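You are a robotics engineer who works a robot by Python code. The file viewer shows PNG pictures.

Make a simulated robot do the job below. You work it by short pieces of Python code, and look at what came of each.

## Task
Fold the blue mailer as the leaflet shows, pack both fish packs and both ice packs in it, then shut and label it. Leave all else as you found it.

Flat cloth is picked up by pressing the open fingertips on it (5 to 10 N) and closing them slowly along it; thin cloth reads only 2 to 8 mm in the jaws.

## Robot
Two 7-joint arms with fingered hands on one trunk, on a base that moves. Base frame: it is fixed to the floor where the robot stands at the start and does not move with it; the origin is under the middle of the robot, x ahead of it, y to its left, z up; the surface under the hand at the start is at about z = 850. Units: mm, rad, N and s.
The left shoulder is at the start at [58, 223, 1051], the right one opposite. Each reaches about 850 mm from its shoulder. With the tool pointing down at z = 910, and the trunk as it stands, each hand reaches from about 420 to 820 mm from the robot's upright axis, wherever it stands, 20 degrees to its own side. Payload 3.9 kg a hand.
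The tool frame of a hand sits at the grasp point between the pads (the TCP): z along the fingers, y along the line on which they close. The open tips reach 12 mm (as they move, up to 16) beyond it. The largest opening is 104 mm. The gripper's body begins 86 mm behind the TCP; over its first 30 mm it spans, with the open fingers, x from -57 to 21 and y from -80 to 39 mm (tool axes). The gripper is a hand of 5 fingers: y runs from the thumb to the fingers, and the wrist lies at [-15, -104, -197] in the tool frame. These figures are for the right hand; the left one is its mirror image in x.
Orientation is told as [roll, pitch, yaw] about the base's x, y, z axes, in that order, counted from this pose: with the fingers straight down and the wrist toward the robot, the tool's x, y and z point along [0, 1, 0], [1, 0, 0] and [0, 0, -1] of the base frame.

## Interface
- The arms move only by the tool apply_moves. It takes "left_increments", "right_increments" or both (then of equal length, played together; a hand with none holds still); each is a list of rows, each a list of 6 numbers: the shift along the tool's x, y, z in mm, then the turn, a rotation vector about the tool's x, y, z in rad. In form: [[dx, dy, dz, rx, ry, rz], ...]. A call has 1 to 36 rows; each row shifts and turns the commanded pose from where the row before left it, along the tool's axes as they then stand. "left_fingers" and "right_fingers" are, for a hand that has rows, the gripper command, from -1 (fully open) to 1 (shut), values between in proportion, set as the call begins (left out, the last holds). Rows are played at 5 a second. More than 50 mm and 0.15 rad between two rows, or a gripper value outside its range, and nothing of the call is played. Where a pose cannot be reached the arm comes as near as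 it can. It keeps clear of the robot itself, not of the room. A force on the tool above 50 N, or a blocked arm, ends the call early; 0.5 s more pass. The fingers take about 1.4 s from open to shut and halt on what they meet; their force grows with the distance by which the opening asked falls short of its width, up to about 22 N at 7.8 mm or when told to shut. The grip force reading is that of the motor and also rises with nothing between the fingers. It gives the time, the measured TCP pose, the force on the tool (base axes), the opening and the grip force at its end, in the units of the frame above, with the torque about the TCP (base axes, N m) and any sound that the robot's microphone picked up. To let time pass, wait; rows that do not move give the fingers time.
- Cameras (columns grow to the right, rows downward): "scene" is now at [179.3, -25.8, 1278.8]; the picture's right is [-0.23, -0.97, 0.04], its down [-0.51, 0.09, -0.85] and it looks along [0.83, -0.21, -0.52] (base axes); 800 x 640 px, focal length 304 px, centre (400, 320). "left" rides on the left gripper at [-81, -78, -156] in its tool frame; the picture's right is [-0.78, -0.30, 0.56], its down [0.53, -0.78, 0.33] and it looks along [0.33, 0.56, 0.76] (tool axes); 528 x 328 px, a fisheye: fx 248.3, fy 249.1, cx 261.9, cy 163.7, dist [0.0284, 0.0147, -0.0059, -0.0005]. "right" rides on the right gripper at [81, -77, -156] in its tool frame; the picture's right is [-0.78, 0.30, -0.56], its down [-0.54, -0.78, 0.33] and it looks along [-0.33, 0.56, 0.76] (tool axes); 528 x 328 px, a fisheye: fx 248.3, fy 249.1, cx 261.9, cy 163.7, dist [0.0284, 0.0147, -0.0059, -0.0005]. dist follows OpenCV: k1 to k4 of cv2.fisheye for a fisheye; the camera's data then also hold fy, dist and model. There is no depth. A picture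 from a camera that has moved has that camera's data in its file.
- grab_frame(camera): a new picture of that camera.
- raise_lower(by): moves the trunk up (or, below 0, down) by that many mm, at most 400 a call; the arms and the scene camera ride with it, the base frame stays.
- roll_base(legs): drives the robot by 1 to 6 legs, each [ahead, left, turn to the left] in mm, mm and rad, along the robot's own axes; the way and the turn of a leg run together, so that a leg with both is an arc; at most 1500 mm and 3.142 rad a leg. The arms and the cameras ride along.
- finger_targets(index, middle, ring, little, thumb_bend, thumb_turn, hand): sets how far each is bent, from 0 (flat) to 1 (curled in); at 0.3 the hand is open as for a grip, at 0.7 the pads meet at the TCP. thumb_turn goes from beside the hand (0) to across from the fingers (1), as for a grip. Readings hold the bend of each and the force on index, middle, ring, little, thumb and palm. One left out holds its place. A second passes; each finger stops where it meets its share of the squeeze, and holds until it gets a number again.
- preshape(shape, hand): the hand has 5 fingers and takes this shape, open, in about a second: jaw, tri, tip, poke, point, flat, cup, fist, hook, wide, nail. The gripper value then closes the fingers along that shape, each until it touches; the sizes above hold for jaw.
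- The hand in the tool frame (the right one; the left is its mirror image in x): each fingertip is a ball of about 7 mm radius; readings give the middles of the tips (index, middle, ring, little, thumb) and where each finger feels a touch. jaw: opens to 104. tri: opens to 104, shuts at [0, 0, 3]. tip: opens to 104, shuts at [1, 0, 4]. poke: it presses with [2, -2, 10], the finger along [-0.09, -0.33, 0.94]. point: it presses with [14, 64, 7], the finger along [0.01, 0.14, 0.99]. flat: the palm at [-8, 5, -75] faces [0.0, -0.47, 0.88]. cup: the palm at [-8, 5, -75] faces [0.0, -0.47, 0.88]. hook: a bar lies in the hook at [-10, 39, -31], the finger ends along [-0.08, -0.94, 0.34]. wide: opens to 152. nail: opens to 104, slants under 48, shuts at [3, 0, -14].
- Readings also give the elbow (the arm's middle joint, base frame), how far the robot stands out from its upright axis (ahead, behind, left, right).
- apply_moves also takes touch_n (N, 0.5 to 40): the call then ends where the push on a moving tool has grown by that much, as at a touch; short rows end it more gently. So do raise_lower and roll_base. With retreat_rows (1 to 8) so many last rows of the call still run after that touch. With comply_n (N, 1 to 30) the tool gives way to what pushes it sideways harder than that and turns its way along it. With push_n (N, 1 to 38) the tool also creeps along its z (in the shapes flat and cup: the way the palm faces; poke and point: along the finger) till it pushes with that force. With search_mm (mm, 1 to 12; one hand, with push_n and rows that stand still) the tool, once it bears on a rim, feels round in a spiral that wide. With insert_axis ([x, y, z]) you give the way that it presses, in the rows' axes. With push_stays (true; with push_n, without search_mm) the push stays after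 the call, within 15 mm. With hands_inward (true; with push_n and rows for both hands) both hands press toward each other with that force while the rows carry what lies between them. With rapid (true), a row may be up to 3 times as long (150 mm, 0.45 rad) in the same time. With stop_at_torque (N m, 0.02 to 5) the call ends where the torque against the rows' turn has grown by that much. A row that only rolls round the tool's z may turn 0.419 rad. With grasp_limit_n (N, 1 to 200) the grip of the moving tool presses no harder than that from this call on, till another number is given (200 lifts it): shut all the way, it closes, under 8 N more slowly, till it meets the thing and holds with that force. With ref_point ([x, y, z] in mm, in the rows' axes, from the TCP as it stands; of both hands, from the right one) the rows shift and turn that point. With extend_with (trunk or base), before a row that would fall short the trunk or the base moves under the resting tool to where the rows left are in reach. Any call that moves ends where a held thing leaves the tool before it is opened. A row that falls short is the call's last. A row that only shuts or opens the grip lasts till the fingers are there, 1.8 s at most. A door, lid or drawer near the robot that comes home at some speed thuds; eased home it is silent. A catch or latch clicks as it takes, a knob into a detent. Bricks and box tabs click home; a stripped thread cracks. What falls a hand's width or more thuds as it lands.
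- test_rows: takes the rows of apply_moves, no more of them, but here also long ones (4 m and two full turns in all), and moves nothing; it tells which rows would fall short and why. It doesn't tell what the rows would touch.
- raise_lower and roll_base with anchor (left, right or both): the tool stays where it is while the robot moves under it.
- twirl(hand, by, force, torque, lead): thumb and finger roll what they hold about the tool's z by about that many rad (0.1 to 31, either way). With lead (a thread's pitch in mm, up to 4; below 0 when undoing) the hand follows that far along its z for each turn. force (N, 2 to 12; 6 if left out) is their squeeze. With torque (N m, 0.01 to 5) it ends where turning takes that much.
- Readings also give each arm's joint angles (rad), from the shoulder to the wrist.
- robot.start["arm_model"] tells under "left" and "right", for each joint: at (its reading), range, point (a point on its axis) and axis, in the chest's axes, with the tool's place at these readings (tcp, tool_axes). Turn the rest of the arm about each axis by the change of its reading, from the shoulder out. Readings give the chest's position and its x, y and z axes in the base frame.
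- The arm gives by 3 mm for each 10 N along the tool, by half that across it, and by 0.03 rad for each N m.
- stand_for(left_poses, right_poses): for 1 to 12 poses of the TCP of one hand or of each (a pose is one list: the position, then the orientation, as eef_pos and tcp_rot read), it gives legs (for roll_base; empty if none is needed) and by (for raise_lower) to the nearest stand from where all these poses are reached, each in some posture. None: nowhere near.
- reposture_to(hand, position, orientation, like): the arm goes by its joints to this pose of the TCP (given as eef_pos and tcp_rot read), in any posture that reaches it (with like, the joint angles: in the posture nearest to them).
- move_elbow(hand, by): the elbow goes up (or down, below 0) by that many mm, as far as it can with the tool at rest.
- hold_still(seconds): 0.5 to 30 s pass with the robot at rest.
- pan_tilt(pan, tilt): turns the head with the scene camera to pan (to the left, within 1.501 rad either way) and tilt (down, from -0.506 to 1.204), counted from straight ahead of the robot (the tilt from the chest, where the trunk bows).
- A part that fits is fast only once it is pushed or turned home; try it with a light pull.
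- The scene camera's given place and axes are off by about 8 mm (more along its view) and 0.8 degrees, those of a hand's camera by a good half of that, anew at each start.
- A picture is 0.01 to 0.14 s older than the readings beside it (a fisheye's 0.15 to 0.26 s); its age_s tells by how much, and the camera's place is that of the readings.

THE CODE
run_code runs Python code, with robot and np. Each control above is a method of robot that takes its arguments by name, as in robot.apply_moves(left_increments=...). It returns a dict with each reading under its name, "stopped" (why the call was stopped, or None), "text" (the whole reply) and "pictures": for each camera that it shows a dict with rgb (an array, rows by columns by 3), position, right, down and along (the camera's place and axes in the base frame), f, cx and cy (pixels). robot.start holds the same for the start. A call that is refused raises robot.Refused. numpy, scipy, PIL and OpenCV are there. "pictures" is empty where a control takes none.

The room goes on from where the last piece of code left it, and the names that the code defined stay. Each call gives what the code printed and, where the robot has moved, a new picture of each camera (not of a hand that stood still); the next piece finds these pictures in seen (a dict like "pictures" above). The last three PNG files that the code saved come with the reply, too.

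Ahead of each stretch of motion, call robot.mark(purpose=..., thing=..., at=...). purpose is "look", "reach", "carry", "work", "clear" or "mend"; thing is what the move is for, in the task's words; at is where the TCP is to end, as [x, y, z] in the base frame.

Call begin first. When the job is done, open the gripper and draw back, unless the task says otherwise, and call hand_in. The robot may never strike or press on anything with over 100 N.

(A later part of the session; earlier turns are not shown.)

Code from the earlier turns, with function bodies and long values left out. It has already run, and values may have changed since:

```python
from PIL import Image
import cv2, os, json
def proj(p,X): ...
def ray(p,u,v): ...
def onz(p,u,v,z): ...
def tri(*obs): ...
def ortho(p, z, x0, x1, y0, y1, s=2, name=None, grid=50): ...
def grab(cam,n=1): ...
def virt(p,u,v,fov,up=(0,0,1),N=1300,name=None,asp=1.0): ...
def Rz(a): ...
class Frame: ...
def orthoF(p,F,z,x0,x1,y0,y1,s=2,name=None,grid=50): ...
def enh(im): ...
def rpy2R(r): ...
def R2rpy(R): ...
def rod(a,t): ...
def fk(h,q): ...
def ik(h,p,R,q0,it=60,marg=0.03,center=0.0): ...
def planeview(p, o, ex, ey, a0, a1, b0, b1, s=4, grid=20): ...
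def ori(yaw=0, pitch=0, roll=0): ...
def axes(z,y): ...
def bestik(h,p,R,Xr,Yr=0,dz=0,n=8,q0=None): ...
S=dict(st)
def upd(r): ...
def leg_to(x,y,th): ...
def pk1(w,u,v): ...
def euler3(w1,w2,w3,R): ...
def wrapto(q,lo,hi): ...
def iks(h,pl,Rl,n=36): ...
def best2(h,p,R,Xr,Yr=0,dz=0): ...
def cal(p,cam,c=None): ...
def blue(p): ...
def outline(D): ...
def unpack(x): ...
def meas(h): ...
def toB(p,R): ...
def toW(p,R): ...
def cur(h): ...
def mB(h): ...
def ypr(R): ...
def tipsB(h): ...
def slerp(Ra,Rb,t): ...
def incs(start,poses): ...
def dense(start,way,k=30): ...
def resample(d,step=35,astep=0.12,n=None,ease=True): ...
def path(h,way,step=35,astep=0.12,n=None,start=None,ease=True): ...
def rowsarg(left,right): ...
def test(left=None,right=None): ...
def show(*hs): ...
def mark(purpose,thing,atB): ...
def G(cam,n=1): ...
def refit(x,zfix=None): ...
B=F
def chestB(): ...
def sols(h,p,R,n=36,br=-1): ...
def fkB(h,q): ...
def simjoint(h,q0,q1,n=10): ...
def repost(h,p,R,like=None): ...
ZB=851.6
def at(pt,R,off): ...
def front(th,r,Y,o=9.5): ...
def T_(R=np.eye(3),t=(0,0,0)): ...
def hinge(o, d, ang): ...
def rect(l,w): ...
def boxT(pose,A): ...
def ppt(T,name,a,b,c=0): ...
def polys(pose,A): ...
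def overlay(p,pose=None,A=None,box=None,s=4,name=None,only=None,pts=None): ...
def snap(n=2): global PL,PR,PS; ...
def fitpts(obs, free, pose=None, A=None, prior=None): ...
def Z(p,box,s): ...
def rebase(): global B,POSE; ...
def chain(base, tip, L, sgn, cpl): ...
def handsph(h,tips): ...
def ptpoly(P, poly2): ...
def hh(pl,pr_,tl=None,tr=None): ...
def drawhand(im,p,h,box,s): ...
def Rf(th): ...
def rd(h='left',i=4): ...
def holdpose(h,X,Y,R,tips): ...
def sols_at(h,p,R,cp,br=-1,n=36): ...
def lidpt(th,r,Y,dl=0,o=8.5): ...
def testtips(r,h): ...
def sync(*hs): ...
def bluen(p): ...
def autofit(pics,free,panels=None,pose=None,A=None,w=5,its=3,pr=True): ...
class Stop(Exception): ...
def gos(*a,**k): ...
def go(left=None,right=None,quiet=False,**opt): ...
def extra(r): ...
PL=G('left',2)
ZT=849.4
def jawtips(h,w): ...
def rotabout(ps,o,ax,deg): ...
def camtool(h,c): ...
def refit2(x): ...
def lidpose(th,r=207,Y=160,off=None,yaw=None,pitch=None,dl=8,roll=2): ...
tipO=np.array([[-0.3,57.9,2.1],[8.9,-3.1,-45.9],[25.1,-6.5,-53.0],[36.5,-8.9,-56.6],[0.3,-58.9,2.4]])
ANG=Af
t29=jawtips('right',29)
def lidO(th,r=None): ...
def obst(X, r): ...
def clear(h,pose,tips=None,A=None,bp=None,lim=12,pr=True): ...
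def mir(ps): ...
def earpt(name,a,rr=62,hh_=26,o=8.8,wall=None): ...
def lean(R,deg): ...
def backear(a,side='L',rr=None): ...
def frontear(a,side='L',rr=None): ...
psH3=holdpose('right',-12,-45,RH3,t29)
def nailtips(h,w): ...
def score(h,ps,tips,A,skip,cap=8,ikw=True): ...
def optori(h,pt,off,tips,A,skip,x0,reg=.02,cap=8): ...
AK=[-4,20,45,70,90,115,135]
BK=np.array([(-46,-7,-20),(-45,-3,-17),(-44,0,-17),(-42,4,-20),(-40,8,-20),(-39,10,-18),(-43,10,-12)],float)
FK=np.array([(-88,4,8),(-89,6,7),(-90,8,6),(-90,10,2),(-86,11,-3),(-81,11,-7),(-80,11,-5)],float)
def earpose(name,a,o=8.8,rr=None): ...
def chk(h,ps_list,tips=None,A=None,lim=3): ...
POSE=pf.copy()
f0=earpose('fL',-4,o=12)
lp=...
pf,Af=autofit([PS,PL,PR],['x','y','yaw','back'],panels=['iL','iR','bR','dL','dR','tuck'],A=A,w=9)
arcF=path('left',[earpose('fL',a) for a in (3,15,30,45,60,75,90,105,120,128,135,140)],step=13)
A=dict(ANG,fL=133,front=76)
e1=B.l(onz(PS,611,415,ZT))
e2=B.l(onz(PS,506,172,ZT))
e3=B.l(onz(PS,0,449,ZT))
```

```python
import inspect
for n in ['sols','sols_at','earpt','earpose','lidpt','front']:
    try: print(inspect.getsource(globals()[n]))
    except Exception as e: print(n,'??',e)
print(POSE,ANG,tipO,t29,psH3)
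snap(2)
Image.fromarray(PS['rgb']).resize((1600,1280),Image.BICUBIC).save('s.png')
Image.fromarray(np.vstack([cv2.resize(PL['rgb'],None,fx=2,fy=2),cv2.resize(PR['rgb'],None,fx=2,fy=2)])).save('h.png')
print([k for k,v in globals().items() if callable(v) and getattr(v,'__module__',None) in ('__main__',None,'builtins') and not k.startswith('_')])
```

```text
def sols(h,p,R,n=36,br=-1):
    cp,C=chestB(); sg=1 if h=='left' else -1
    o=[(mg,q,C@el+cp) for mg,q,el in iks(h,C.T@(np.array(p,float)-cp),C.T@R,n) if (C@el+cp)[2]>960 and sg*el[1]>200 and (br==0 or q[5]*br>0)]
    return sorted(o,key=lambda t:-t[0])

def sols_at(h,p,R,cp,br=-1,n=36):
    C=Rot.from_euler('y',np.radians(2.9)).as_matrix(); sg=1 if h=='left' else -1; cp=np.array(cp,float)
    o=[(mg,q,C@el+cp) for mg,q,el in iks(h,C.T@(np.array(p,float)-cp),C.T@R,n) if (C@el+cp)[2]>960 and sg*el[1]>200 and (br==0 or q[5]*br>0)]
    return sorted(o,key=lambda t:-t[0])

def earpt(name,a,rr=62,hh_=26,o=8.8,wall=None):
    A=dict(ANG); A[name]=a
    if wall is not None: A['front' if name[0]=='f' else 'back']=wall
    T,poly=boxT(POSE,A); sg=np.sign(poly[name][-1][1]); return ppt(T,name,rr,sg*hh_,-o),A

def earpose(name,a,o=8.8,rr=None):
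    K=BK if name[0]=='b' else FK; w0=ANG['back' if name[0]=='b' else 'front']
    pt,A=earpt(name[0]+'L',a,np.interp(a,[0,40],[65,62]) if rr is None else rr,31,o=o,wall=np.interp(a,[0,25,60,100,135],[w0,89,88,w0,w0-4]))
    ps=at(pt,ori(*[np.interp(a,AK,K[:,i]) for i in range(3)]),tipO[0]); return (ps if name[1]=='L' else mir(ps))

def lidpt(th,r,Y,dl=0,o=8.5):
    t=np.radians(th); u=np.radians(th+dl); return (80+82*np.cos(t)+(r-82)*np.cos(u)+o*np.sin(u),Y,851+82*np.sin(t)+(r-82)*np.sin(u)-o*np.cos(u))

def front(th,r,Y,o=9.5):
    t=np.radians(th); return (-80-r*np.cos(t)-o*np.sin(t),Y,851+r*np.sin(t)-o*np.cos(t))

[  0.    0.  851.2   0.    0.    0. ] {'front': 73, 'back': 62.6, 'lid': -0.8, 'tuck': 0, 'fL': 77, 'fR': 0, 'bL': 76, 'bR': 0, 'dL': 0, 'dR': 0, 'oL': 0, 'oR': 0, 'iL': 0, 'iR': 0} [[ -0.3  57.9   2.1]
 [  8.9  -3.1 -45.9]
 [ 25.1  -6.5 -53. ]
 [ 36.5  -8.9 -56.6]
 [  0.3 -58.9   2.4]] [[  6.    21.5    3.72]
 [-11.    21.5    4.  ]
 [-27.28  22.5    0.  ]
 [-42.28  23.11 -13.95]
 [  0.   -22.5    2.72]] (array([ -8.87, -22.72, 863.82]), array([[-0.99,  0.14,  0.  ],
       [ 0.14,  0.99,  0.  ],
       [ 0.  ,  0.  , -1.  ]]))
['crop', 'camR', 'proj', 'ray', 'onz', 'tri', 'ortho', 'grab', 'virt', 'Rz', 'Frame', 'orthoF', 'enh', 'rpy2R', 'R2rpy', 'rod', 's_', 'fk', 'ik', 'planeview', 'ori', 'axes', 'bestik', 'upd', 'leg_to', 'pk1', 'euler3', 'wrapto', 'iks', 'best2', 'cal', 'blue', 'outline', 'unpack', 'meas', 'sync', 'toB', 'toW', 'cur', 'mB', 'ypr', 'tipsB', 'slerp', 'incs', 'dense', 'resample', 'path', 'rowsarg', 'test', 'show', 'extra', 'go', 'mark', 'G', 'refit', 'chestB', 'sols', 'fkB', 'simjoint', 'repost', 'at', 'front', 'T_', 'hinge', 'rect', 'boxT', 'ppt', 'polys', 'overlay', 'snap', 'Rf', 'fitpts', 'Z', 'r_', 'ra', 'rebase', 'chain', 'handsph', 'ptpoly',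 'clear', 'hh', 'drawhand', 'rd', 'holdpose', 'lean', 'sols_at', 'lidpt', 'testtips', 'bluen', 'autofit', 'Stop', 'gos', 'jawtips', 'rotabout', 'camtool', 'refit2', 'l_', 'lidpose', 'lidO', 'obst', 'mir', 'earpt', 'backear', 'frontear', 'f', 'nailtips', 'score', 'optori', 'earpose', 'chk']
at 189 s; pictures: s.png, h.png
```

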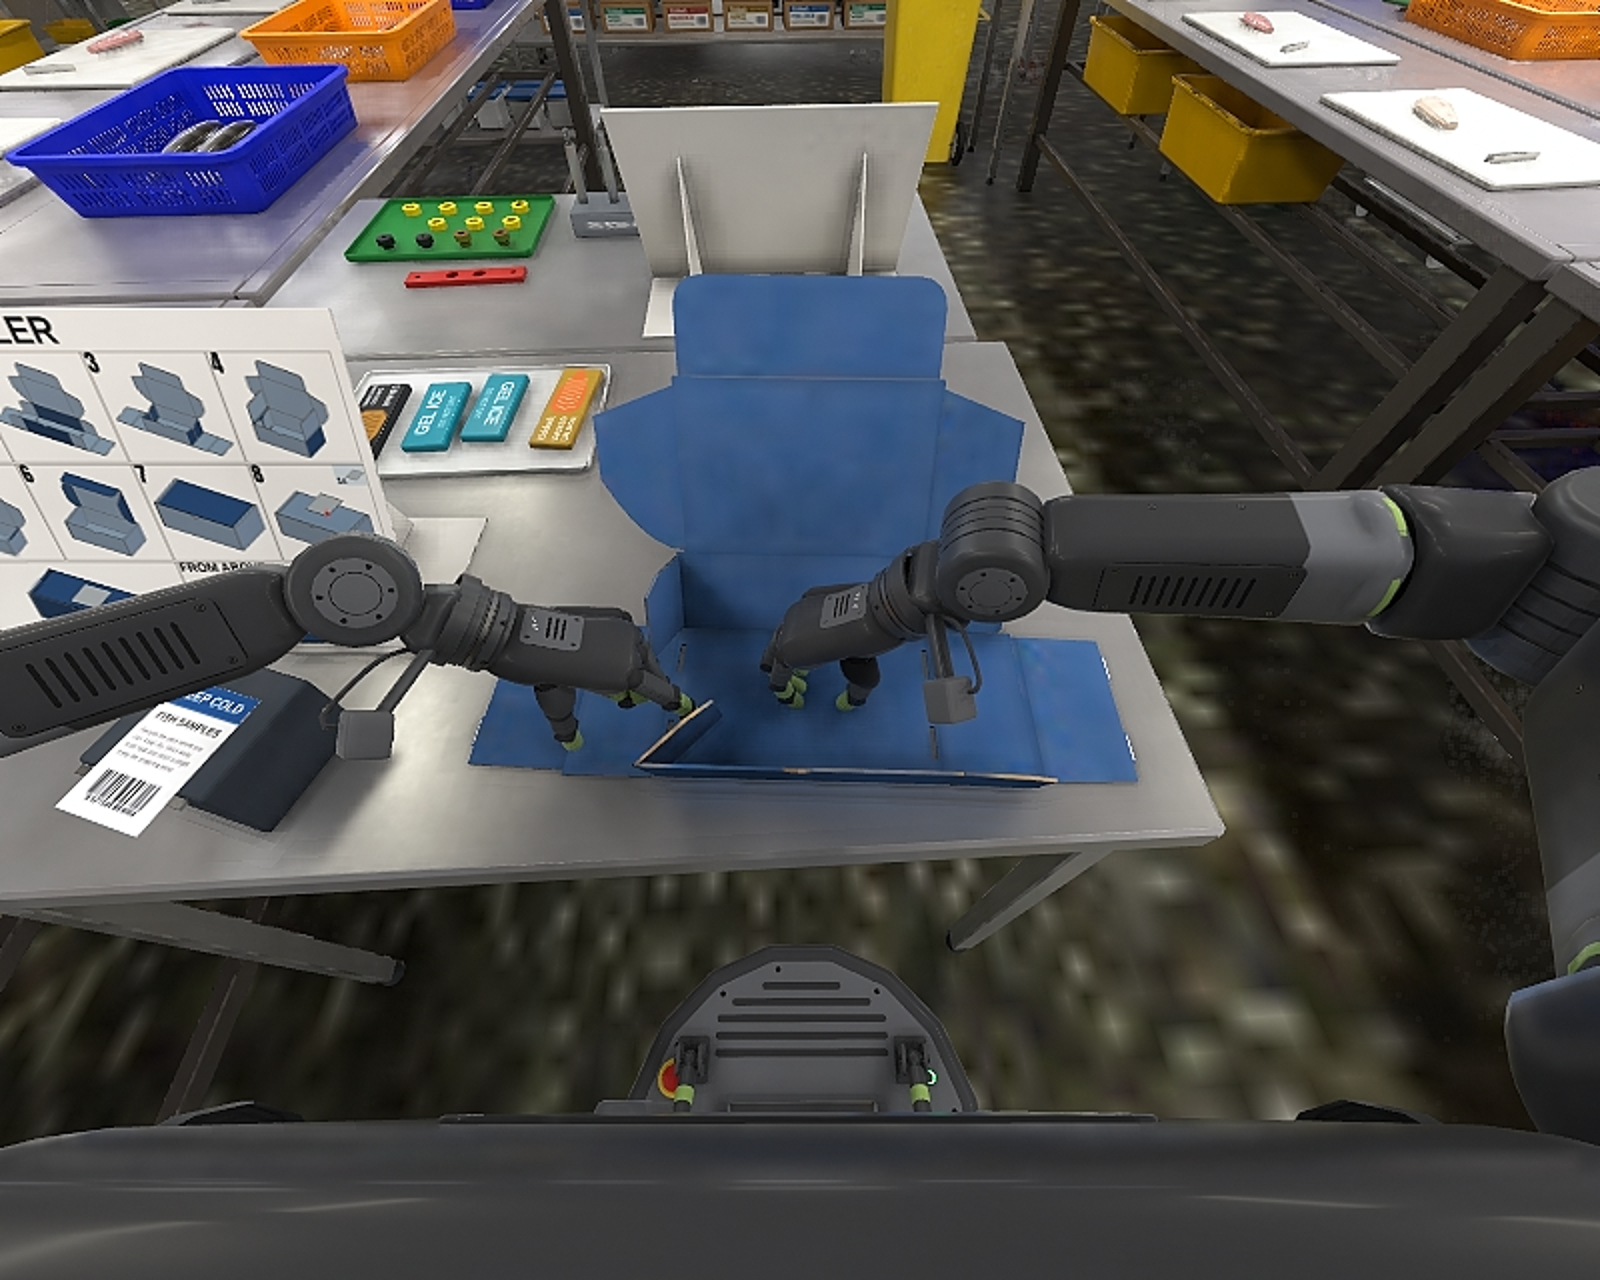

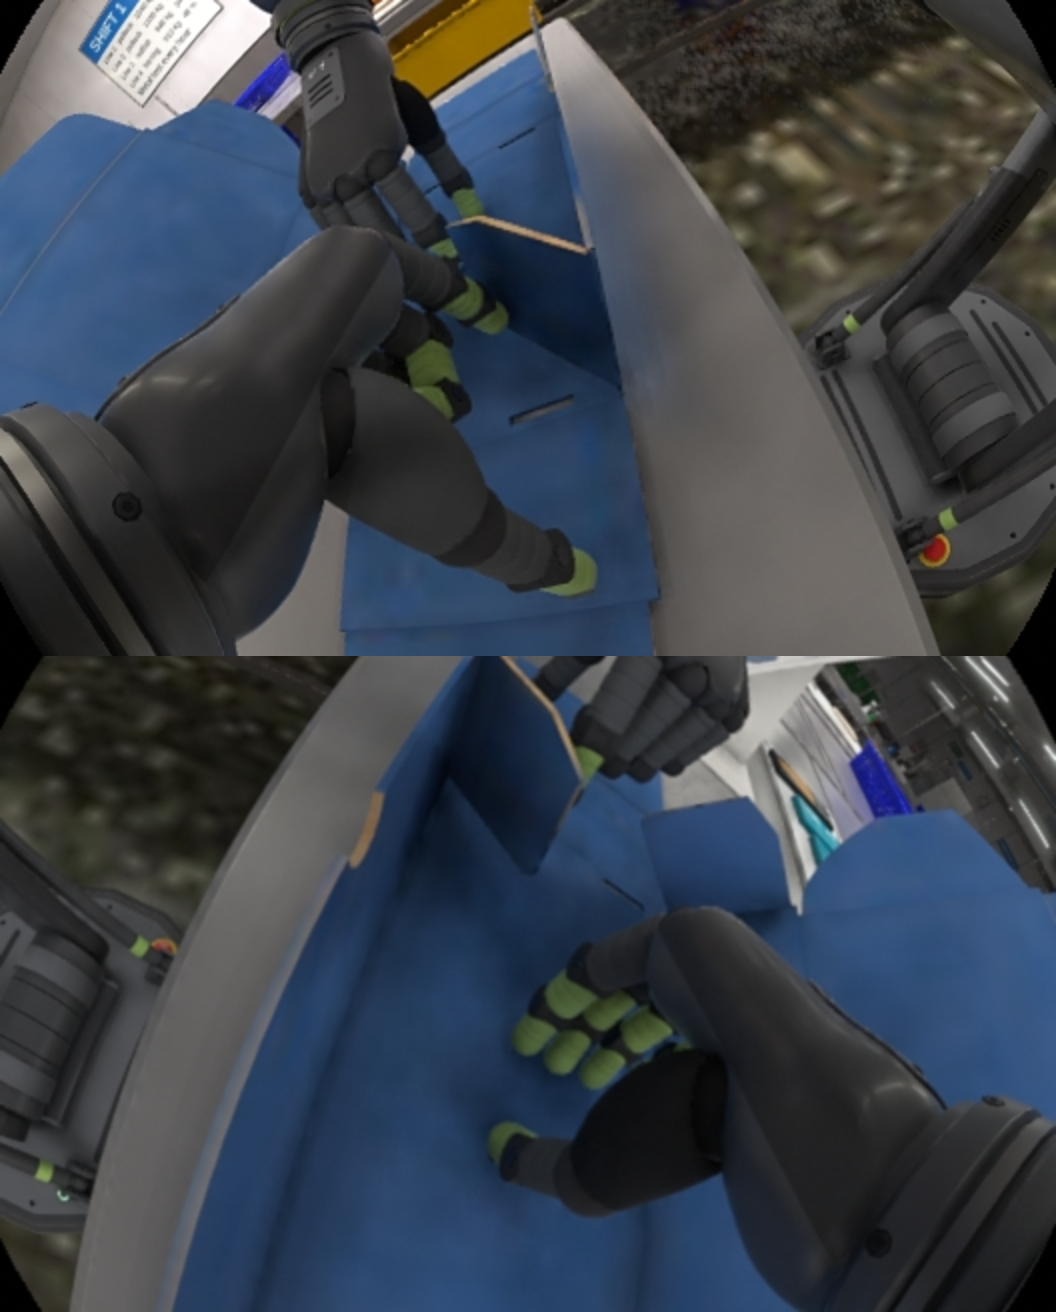

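```python
print(AK,FK,BK,sep='\n')
show(); print(chestB()[0])
tN=nailtips('left',57)
for yaw in (-85,-60,-40):
  for Y in (35,50,62):
    ps=(np.array([-5,Y,ZB+8+3.]),ori(yaw,0,0))
    s=sols('left',*ps); print(yaw,Y,'ik',round(s[0][0],2) if s else None,hh(ps,mB('right'),tN),end=' '); clear('left',ps,tN,lim=20)
```

```text
[-4, 20, 45, 70, 90, 115, 135]
[[-88.   4.   8.]
 [-89.   6.   7.]
 [-90.   8.   6.]
 [-90.  10.   2.]
 [-86.  11.  -3.]
 [-81.  11.  -7.]
 [-80.  11.  -5.]]
[[-46.  -7. -20.]
 [-45.  -3. -17.]
 [-44.   0. -17.]
 [-42.   4. -20.]
 [-40.   8. -20.]
 [-39.  10. -18.]
 [-43.  10. -12.]]
left pos [-50.3 138.1 883.6] ypr [-80.3  10.8  -5. ] err [1.1 0.5 0.4] 0.4 F [0.2 0.1 0.1] w 90.4 ff [0.5, 0.1, 0.0, 0.1, 0.1, 0.1] q [ 1.24  1.16 -1.49  2.12  1.91 -0.76 -0.75]
right pos [ -6.4 -17.4 865.1] ypr [81.9  0.5  0.2] err [2.1 4.1 9.3] 0.5 F [ 0.  -0.5 18.1] w 28.7 ff [8.7, 0.0, 0.1, 0.1, 10.3, 0.1] q [ 1.48  0.67 -1.74  2.01  1.4  -0.73 -0.05]
[-394.83   -9.43 1161.9 ]
-85 35 ik 0.56 (-29, 'palm', 'palm')    left base/thumb3:-1, base/index3:-1, table/thumb3:2, table/index3:2, base/index2:12, table/index2:15, base/thumb2:16, table/thumb2:18
-85 50 ik 0.54 (-22, 'palm', 'palm')    left base/thumb3:-1, base/index3:-1, table/thumb3:2, table/index3:2, base/index2:12, table/index2:15, base/thumb2:16, table/thumb2:18
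-85 62 ik 0.54 (-18, 'index1', 'index1')    left base/thumb3:-1, base/index3:-1, table/thumb3:2, table/index3:2, base/index2:12, table/index2:15, base/thumb2:16, table/thumb2:18, oL/thumb3:19
-60 35 ik 0.4 (-24, 'palm', 'palm')    left base/thumb3:-1, base/index3:-1, table/thumb3:2, table/index3:2, base/index2:12, table/index2:15, base/thumb2:16, table/thumb2:18
-60 50 ik 0.38 (-19, 'palm', 'palm')    left base/thumb3:-1, base/index3:-1, table/thumb3:2, table/index3:2, base/index2:12, table/index2:15, base/thumb2:16, table/thumb2:18
-60 62 ik 0.38 (-20, 'index1', 'middle1')    left base/thumb3:-1, base/index3:-1, table/thumb3:2, table/index3:2, base/index2:12, table/index2:15, base/thumb2:16, table/thumb2:18
-40 35 ik 0.31 (-25, 'palm', 'palm')    left base/thumb3:-1, base/index3:-1, table/thumb3:2, table/index3:2, base/index2:12, table/index2:15, base/thumb2:16, table/thumb2:18
-40 50 ik 0.29 (-15, 'index1', 'middle1')    left base/thumb3:-1, base/index3:-1, table/thumb3:2, table/index3:2, base/index2:12, table/index2:15, base/thumb2:16, table/thumb2:18
-40 62 ik 0.28 (-14, 'index1', 'ring1')    left base/thumb3:-1, base/index3:-1, table/thumb3:2, table/index3:2, base/index2:12, table/index2:15, base/thumb2:16, table/thumb2:18
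at 189 s; pictures: none, as the robot has not moved
```

```python
def up(ps,d): return (ps[0]+np.array(d,float),ps[1])
tOR=tipO*[-1,1,1]
psHL=(np.array([-5,55,ZB+8+3.]),ori(-82,0,0))
e0=earpose('bR',-4,o=11,rr=95); e1=earpose('bR',-4,o=11)
print(e0[0],ypr(e0[1]),e1[0],at((0,0,0),e0[1],-tOR[0])[0]+e0[0])
f80=earpose('fL',78)
wl=[earpose('fL',120),earpose('fL',100),f80,up(f80,(3,3,45)),(np.array([-25,135,966.]),ori(-82,5,-3)),(np.array([-8,80,962.]),ori(-82,1,0)),up(psHL,(0,0,70))]
pl=path('left',wl,step=30)
r0=cur('right')
wr=[up(r0,(0,-5,50)),(np.array([5,-80,958.]),ori(84,1,-2)),(np.array([45,-190,965.]),ori(86,3,-6)),up(e0,(-12,-45,62))]
pr_=path('right',wr,step=30,start=up(r0,(0,0,6)))
n0=len(pl)-len(pr_); print(len(pl),len(pr_))
n0=max(n0,4); PRr=[r0]*n0+list(pr_); PLl=list(pl)+[pl[-1]]*(len(PRr)-len(pl))
chk('left',PLl,tN); chk('right',PRr,t29)
print([hh(a,b,tN,t29)[0] for a,b in zip(PLl,PRr)])
p2=path('right',[up(e0,(-4,-14,22)),e0,e1],step=20,start=PRr[-1]); chk('right',[PRr[-1]]+list(p2),tOR,lim=6)
test(PLl,PRr)
```

```text
[  70.85 -258.87  879.54] [46. -7. 20.] [  68.99 -228.94  880.5 ] [ 109.89 -217.    870.62]
11 17
  chk left 0 {'fL/middle2': -9, 'fL/middle1': -3, 'fL/ring1': 0, 'fL/ring2': 0}
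  chk left 1 {'fL/index3': -8, 'fL/index1': -7, 'fL/index2': -5}
  chk right 0 {'base/thumb3': -8, 'base/middle3': -8, 'base/index3': -8, 'table/thumb3': -5, 'table/middle3': -5}
  chk right 1 {'base/thumb3': -8, 'base/middle3': -8, 'base/index3': -8, 'table/thumb3': -5, 'table/middle3': -5}
  chk right 2 {'base/thumb3': -8, 'base/middle3': -8, 'base/index3': -8, 'table/thumb3': -5, 'table/middle3': -5}
  chk right 3 {'base/thumb3': -8, 'base/middle3': -8, 'base/index3': -8, 'table/thumb3': -5, 'table/middle3': -5}
[74, 97, 120, 126, 114, 89, 80, 69, 59, 66, 87, 114, 141, 157, 173, 190, 207, 225, 244, 263, 272]
  chk right 6 {'bR/index1': 0, 'bR/index2': 0}
  chk right 7 {'bR/index1': -3, 'bR/index2': -1}
every row is in reach
left fingertips at the last pose, as now bent (base frame): [[617.0, -248.0, 926.0], [638.0, -200.0, 979.0], [655.0, -201.0, 987.0], [666.0, -203.0, 993.0], [644.0, -143.0, 931.0]]
right fingertips at the last pose, as now bent (base frame): [[567.0, -545.0, 935.0], [575.0, -559.0, 929.0], [581.0, -575.0, 926.0], [591.0, -590.0, 933.0], [530.0, -568.0, 939.0]]
at 191 s; pictures: scene
```

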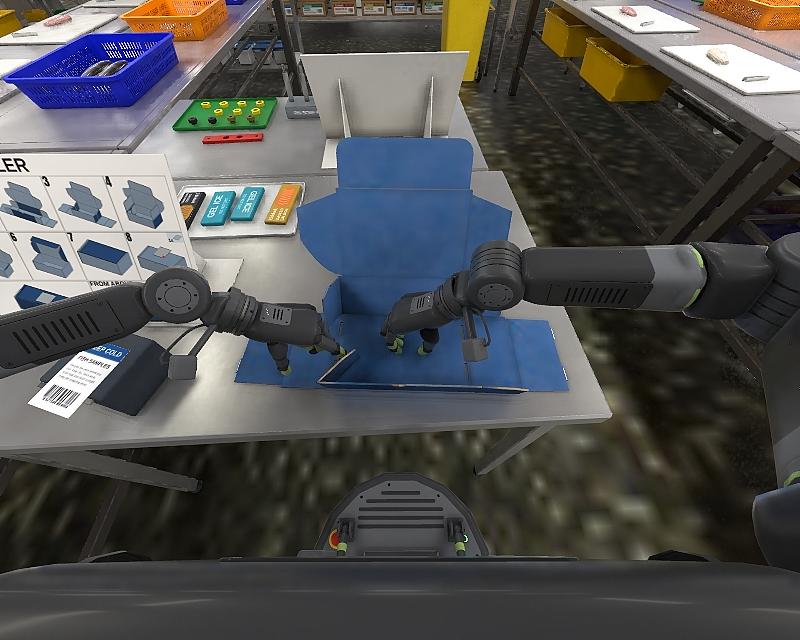

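```python
mark('clear','left front ear of the mailer',up(f80,(3,3,10))[0])
pl1=path('left',[earpose('fL',120),earpose('fL',100),f80,up(f80,(1,2,14))],step=18)
gos(left=pl1,left_fingers=-0.1)
tJO=jawtips('right',104)
wl=[up(f80,(3,3,45)),(np.array([-25,135,966.]),ori(-82,5,-3)),(np.array([-8,80,962.]),ori(-82,1,0)),up(psHL,(0,0,70))]
wr=[up(r0,(0,-5,50)),(np.array([0,-80,962.]),ori(84,1,-2)),(np.array([35,-190,972.]),ori(66,-2,8)),up(e0,(-8,-40,66))]
PRr=path('right',wr,step=32,start=up(r0,(0,0,6))); PLl=path('left',wl,n=len(PRr))
chk('left',PLl,tN); chk('right',PRr[2:],tJO); print(len(PRr),[hh(a,b,tN,tJO)[0] for a,b in zip(PLl,PRr)])
if min(hh(a,b,tN,tJO)[0] for a,b in zip(PLl,PRr))>15:
    mark('reach','right back ear of the mailer',PRr[-1][0])
    gos(PLl,PRr,right_fingers=-1)
    r=upd(robot.preshape(shape='nail',hand='right')); print(r['stopped'],np.round(S['right_fingertips']),np.round(S['left_fingertips']))
snap(2)
POSE2,ANG2=autofit([PS,PL,PR],['x','y','yaw','back','front','lid'],panels=['iL','iR','oL','oR','lid','tuck','dL','dR','fR','bR'])
overlay(PS,POSE2,ANG2,(200,110,640,440),3.5,'s.png')
Image.fromarray(np.vstack([overlay(PL,POSE2,ANG2,s=2),overlay(PR,POSE2,ANG2,s=2)])).save('h.png')
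```

```text
t 192.7 stopped: None
  > right_touch: [[9.7, 21.1, 12.5], -, -, -, [3.8, -25.1, 12.4]]
left pos [-25.5 205.  895.5] ypr [-88.5  10.2   0. ] err [ 1.4  1.1 -0.9] 0.2 F [-0.1 -0.4  0.2] w 56.8 ff [0.0, 0.1, 0.0, 0.0, 0.1, 0.1] q [ 1.21  1.25 -1.39  1.97  2.11 -0.96 -1.13]
  chk left 3 {'fL/index3': 3}
13 [107, 109, 117, 121, 128, 144, 160, 174, 189, 205, 226, 248, 259]
t 196.4 stopped: None
left pos [ -6.4  56.9 931.7] ypr [-82.2  -0.4   0.1] err [-1.4  1.9 -0.9] 0.5 F [-0.3  0.3 -0.3] w 56.8 ff [0.0, 0.0, 0.0, 0.0, 0.0, 0.0] q [ 1.49  0.8  -1.52  2.06  1.62 -0.95 -0.26]
right pos [  63.7 -299.7  942. ] ypr [45.9 -7.  20.4] err [ 0.9 -0.8 -3.5] 0.4 F [ 0.1 -0.3 -0.1] w 101.6 ff [0.0, 0.0, 0.0, 0.1, 0.0, 0.0] q [ 1.55  1.24 -1.57  1.67  2.04 -1.12 -0.32]
None [[ -0.  58.   2.]
 [ -8.  -4. -45.]
 [-25.  -7. -53.]
 [-37.  -8. -55.]
 [ -0. -59.   2.]] [[ -0.  35.  -6.]
 [ 10.  -4. -48.]
 [ 25.  -7. -55.]
 [ 36.  -9. -62.]
 [  0. -36.  -8.]]
autofit 201 med 0.46 {'x': -0.6, 'y': -0.1, 'yaw': 0.0, 'back': 63.7, 'front': 74.3, 'lid': -1.8}
at 197 s; pictures: scene, right, left, s.png, h.png
```

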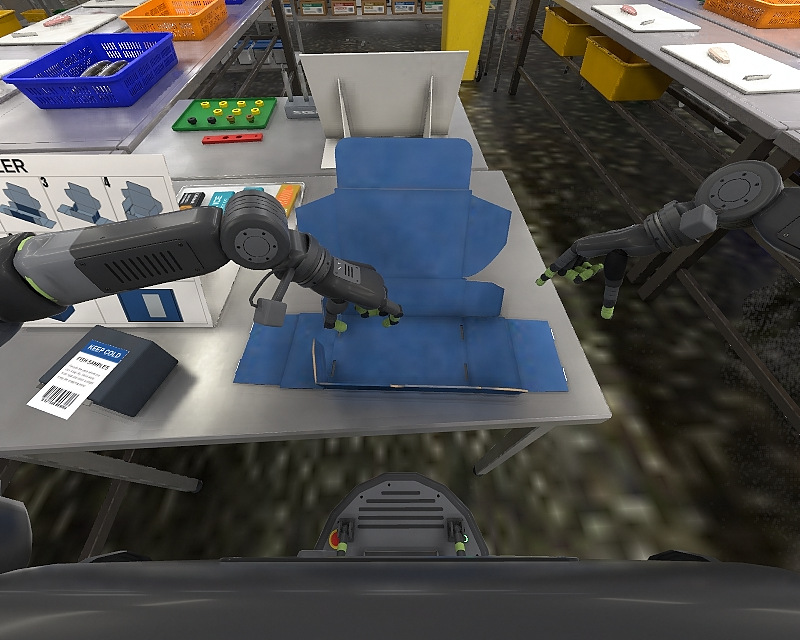

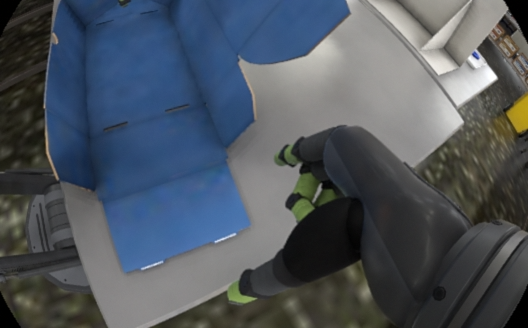

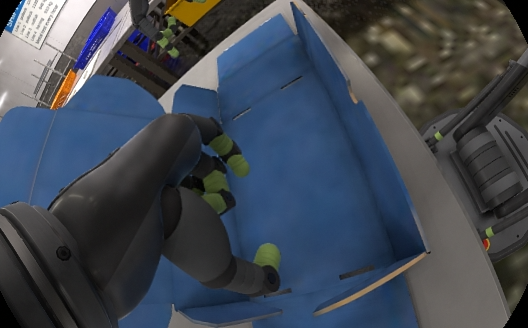

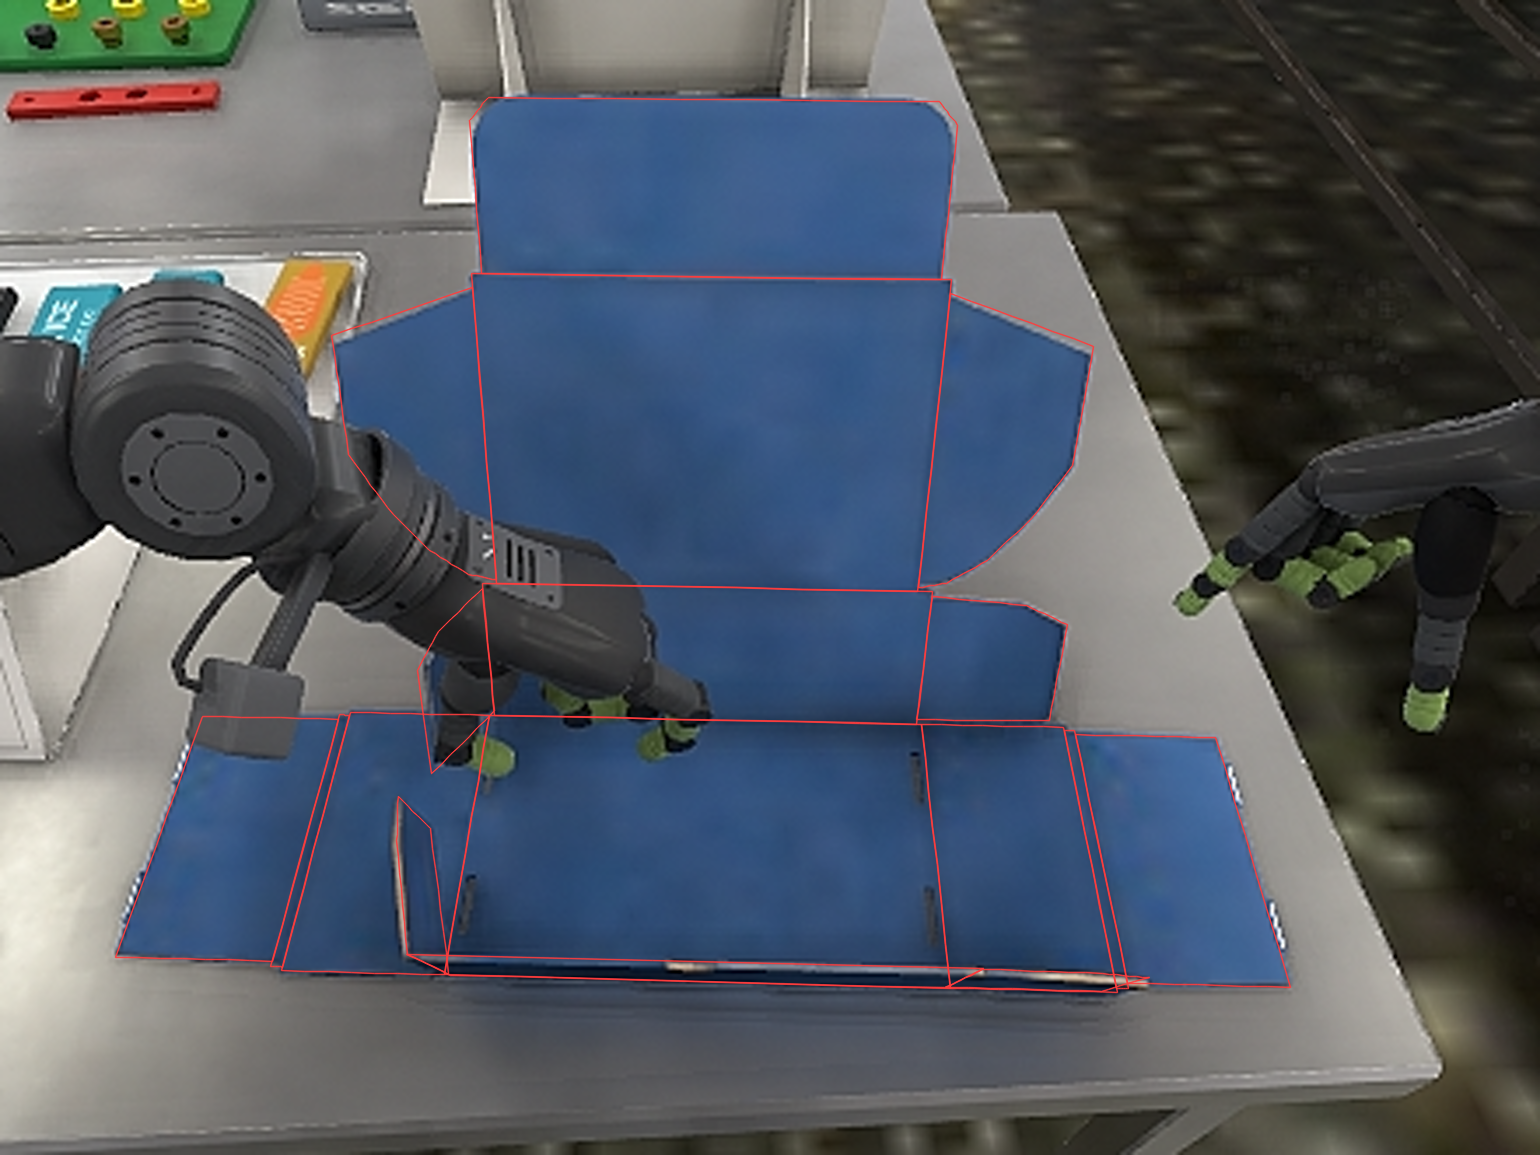

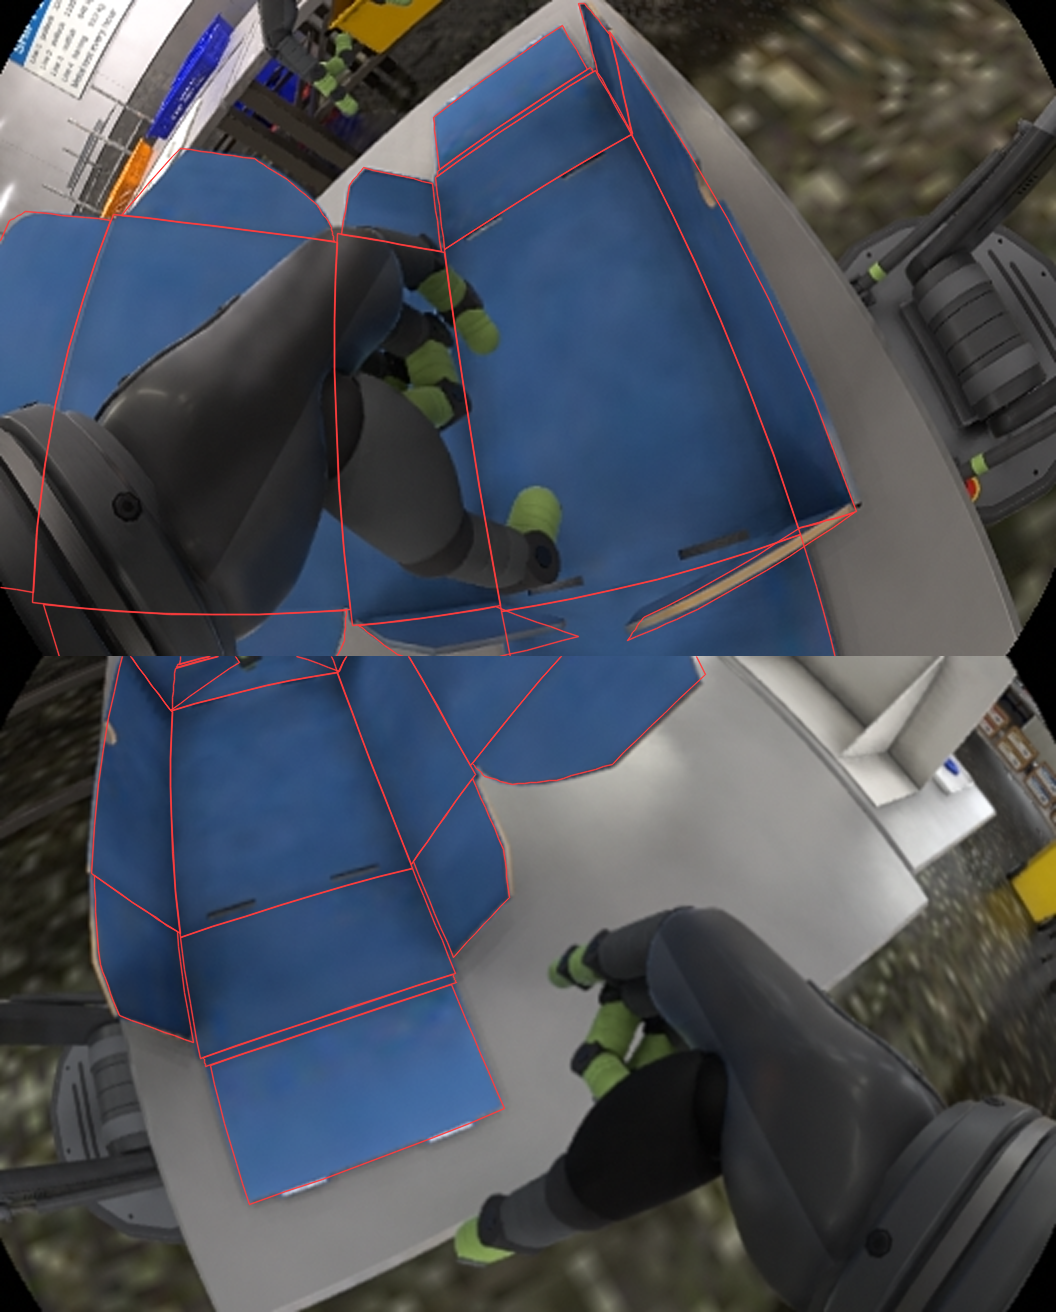

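```python
POSE=POSE2.copy(); POSE[:2]=0; ANG.update(back=63.5,front=74,lid=-1.5,bL=78)
psHL=(np.array([-5,45,ZB+8+3.]),ori(-82,0,0))
e0=earpose('bR',-4,o=15,rr=95); e1=earpose('bR',-4,o=14)
PRr=path('right',[up(e0,(-2,-12,20)),e0],step=22); PLl=path('left',[up(psHL,(0,0,9))],n=len(PRr))
chk('right',PRr,tOR)
mark('reach','right back ear of the mailer',e1[0])
gos(PLl,PRr,left_fingers=-0.32)
tl=np.array(S['left_fingertips']); print(tl.round(1)); print(tipsB('left').round(1))
```

```text
t 198.9 stopped: None
left pos [ -5.8  48.5 870.5] ypr [-82.2  -0.5   0.1] err [-0.8  3.5 -1.1] 0.6 F [-0.   0.3 -0.2] w 69.0 ff [0.1, 0.0, 0.0, 0.1, 0.0, 0.1] q [ 1.39  0.76 -1.6   2.01  1.49 -0.85 -0.26]
right pos [  73.6 -258.8  874.7] ypr [45.9 -7.  20.4] err [-0.4 -0.1 -3.5] 0.4 F [-0.1 -0.2 -0.3] w 98.2 ff [0.0, 0.1, 0.0, 0.1, 0.1, 0.1] q [ 1.49  1.13 -1.69  1.66  2.   -0.92 -0.31]
[[ -0.3  40.5   1.3]
 [  9.5  -4.1 -47.5]
 [ 25.3  -6.9 -55. ]
 [ 36.2  -8.8 -62.1]
 [  1.6 -42.1   1.6]]
[[ -0.6   8.3 868.8]
 [  3.   53.4 918.1]
 [ 18.3  58.3 925.6]
 [ 28.8  61.5 932.7]
 [ -9.9  90.4 869.3]]
at 199 s; pictures: scene, right, left
```

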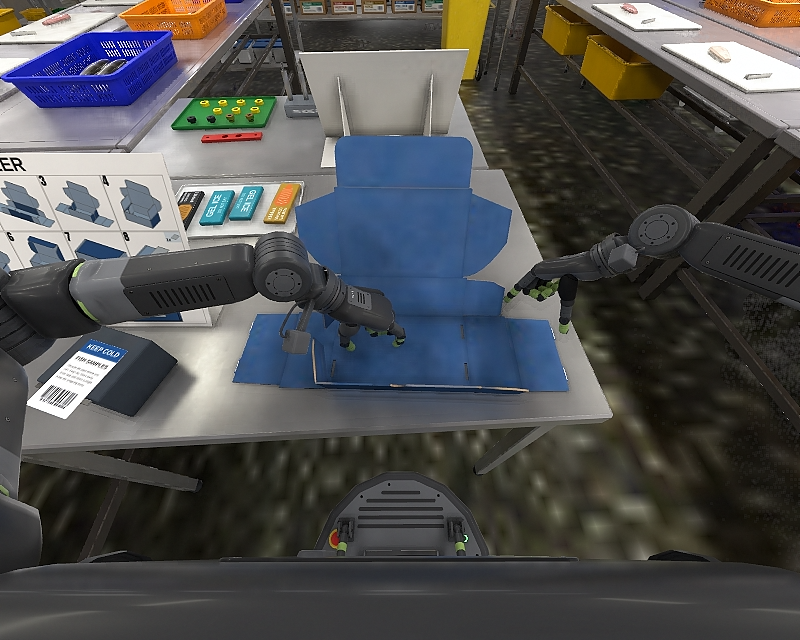

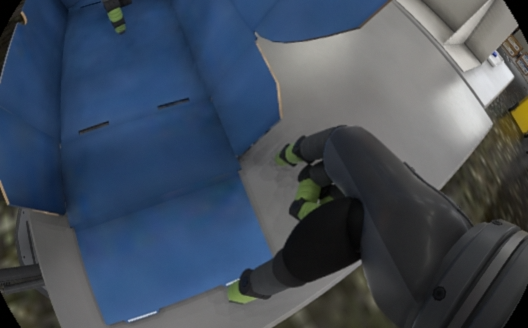

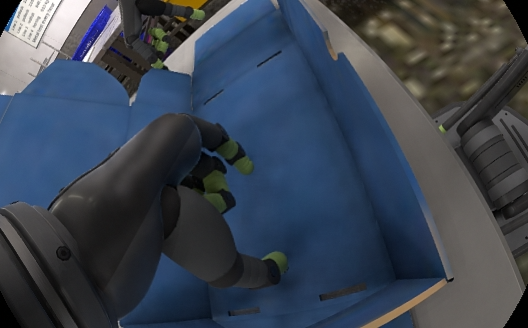

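```python
def earpose2(name,a,wall,o=8.8,rr=62,h=31,dori=(0,0,0),dz=3):
    K=BK if name[0]=='b' else FK
    pt,A=earpt(name[0]+'L',a,rr,h,o=o,wall=wall)
    ps=at(pt+[0,0,dz],ori(*([np.interp(a,AK,K[:,i]) for i in range(3)]+np.array(dori))),tipO[0]); return (ps if name[1]=='L' else mir(ps))
plan=[(-4,64,14),(0,72,9),(8,82,8.8),(25,89,8.8),(45,89,8.8),(65,88,8.8),(90,85,8.8),(115,81,8.8),(140,78,8.8)]
for a,w,o in plan:
    ps=earpose2('bR',a,w,o=o,dz=0); A=dict(ANG,bR=max(a,0),back=w); print(a,ps[0].round(),ypr(ps[1]).round(),hh(mB('left'),ps)[0],end=' '); clear('right',ps,tOR,A,lim=8)
```

```text
-4 [  71. -226.  880.] [46. -7. 20.] 195    right bR/index1:-1, bR/index2:2, bR/middle1:8
0 [  59. -227.  886.] [46. -6. 19.] 189    right bR/index1:-2, bR/index2:-2, bR/index3:0
8 [  45. -227.  889.] [46. -5. 19.] 182    right bR/index3:0, bR/index1:3, bR/index2:3
25 [  22. -224.  887.] [45. -2. 17.] 170    right bR/index3:0, bR/index2:4, bR/index1:6
45 [   2. -214.  885.] [44. -0. 17.] 154    right bR/index3:0, bR/index2:3, bR/index1:5
65 [ -14. -197.  883.] [42.  3. 19.] 136    right bR/index3:0, bR/index2:2, bR/index1:6
90 [ -23. -170.  881.] [40.  8. 20.] 110    right bR/index3:0, bR/index2:1, bR/index1:7
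115 [ -18. -142.  883.] [39. 10. 18.] 85    right bR/index3:0, bR/index2:0, bR/index1:8
140 [  -1. -121.  883.] [43. 10. 12.] 69    right bR/index3:0, bR/index2:0
at 199 s; pictures: none, as the robot has not moved
```

```python
EP=[earpose2('bR',a,w,o=o,h=np.interp(a,[0,45],[31,37]),dori=(0,np.interp(a,[0,60],[0,3]),0)) for a,w,o in plan]
for (a,w,o),ps in zip(plan,EP): clear('right',up(ps,(0,0,-3)),tOR,dict(ANG,bR=max(a,0),back=w),lim=9)
lc=cur('left'); psHL=up(lc,(0,0,-15.5))
mark('work','right back ear of the mailer',EP[-1][0])
PRr=path('right',[EP[0]],n=5); PLl=path('left',[psHL],n=5)
gos(PLl,PRr)
print(np.round(S['left_fingertips'],1))
if 8<S['left_wrist_force'][2]<30:
    PRr=path('right',EP[1:],step=14); print(len(PRr))
    gos(right=list(PRr)+[PRr[-1]]*8); show('left')
snap(1)
Image.fromarray(np.vstack([overlay(PL,POSE,dict(ANG,bR=140,back=78),s=2),overlay(PR,POSE,dict(ANG,bR=140,back=78),s=2)])).save('h.png')
```

```text
right bR/index1:-1, bR/index2:2, bR/middle1:8, bR/middle2:8
   right bR/index1:-2, bR/index2:-2, bR/index3:0
   right bR/index3:0, bR/index1:3, bR/index2:3
   right bR/index3:0, bR/index2:4, bR/index1:6
   right bR/index3:0, bR/index2:3, bR/index1:6
   right bR/index3:0, bR/index2:2, bR/index1:7
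   right bR/index3:0, bR/index2:1, bR/index1:9
   right bR/index3:0, bR/index2:1
   right bR/index3:0, bR/index2:1
t 200.4 stopped: None
  > left_touch: [[-2.4, 42.7, 9.1], -, -, -, [3.5, -45.5, 10.3]]
  > right_touch: [[12.4, 40.9, -34.9], -, -, -, -]
left pos [ -4.5  45.3 863.3] ypr [-81.9   0.1   0.6] err [0.5 0.3 7.2] 0.6 F [-2.1  0.8 14.7] w 69.0 ff [9.4, 0.0, 0.1, 0.1, 5.2, 0.0] q [ 1.37  0.75 -1.6   2.    1.47 -0.83 -0.26]
right pos [  70.3 -224.2  880.6] ypr [45.8 -7.  20.5] err [-0.6  1.6 -2.4] 0.5 F [ 0.3 -1.1 -0.9] w 98.2 ff [0.6, 0.1, 0.1, 0.0, 0.1, 0.1] q [ 1.5   1.09 -1.69  1.72  1.93 -0.89 -0.19]
[[ -0.7  40.4   2.2]
 [  9.5  -4.1 -47.5]
 [ 25.3  -6.9 -55. ]
 [ 36.2  -8.8 -62.1]
 [  1.6 -42.1   1.6]]
14
t 206.1 stopped: None
  > left_mean force: [0.12, 0.6, 12.91]
  > left_touch: [[-3.2, 45.3, 8.6], -, -, -, [1.4, -43.5, 8.8]]
  > right_mean force: [-0.57, -0.36, 0.18]
  > right_touch: [[2.6, 56.0, 9.9], -, -, -, -]
right pos [   2.7 -120.7  886.7] ypr [42.7 12.9 12.5] err [ 1.8 -0.2 -2.3] 0.6 F [-0.4 -0.7  0.6] w 90.1 ff [0.5, 0.0, 0.0, 0.0, 0.0, 0.0] q [ 1.34  1.17 -1.69  2.26  0.92 -0.5   0.69]
left pos [ -4.1  46.3 861.5] ypr [-82.    0.2   0.3] err [0.9 1.3 5.4] 0.4 F [-0.4  0.7 13.2] w 68.9 ff [7.0, 0.1, 0.1, 0.0, 6.3, 0.1] q [ 1.37  0.75 -1.6   2.    1.48 -0.83 -0.27]
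at 207 s; pictures: scene, right, left, h.png
```

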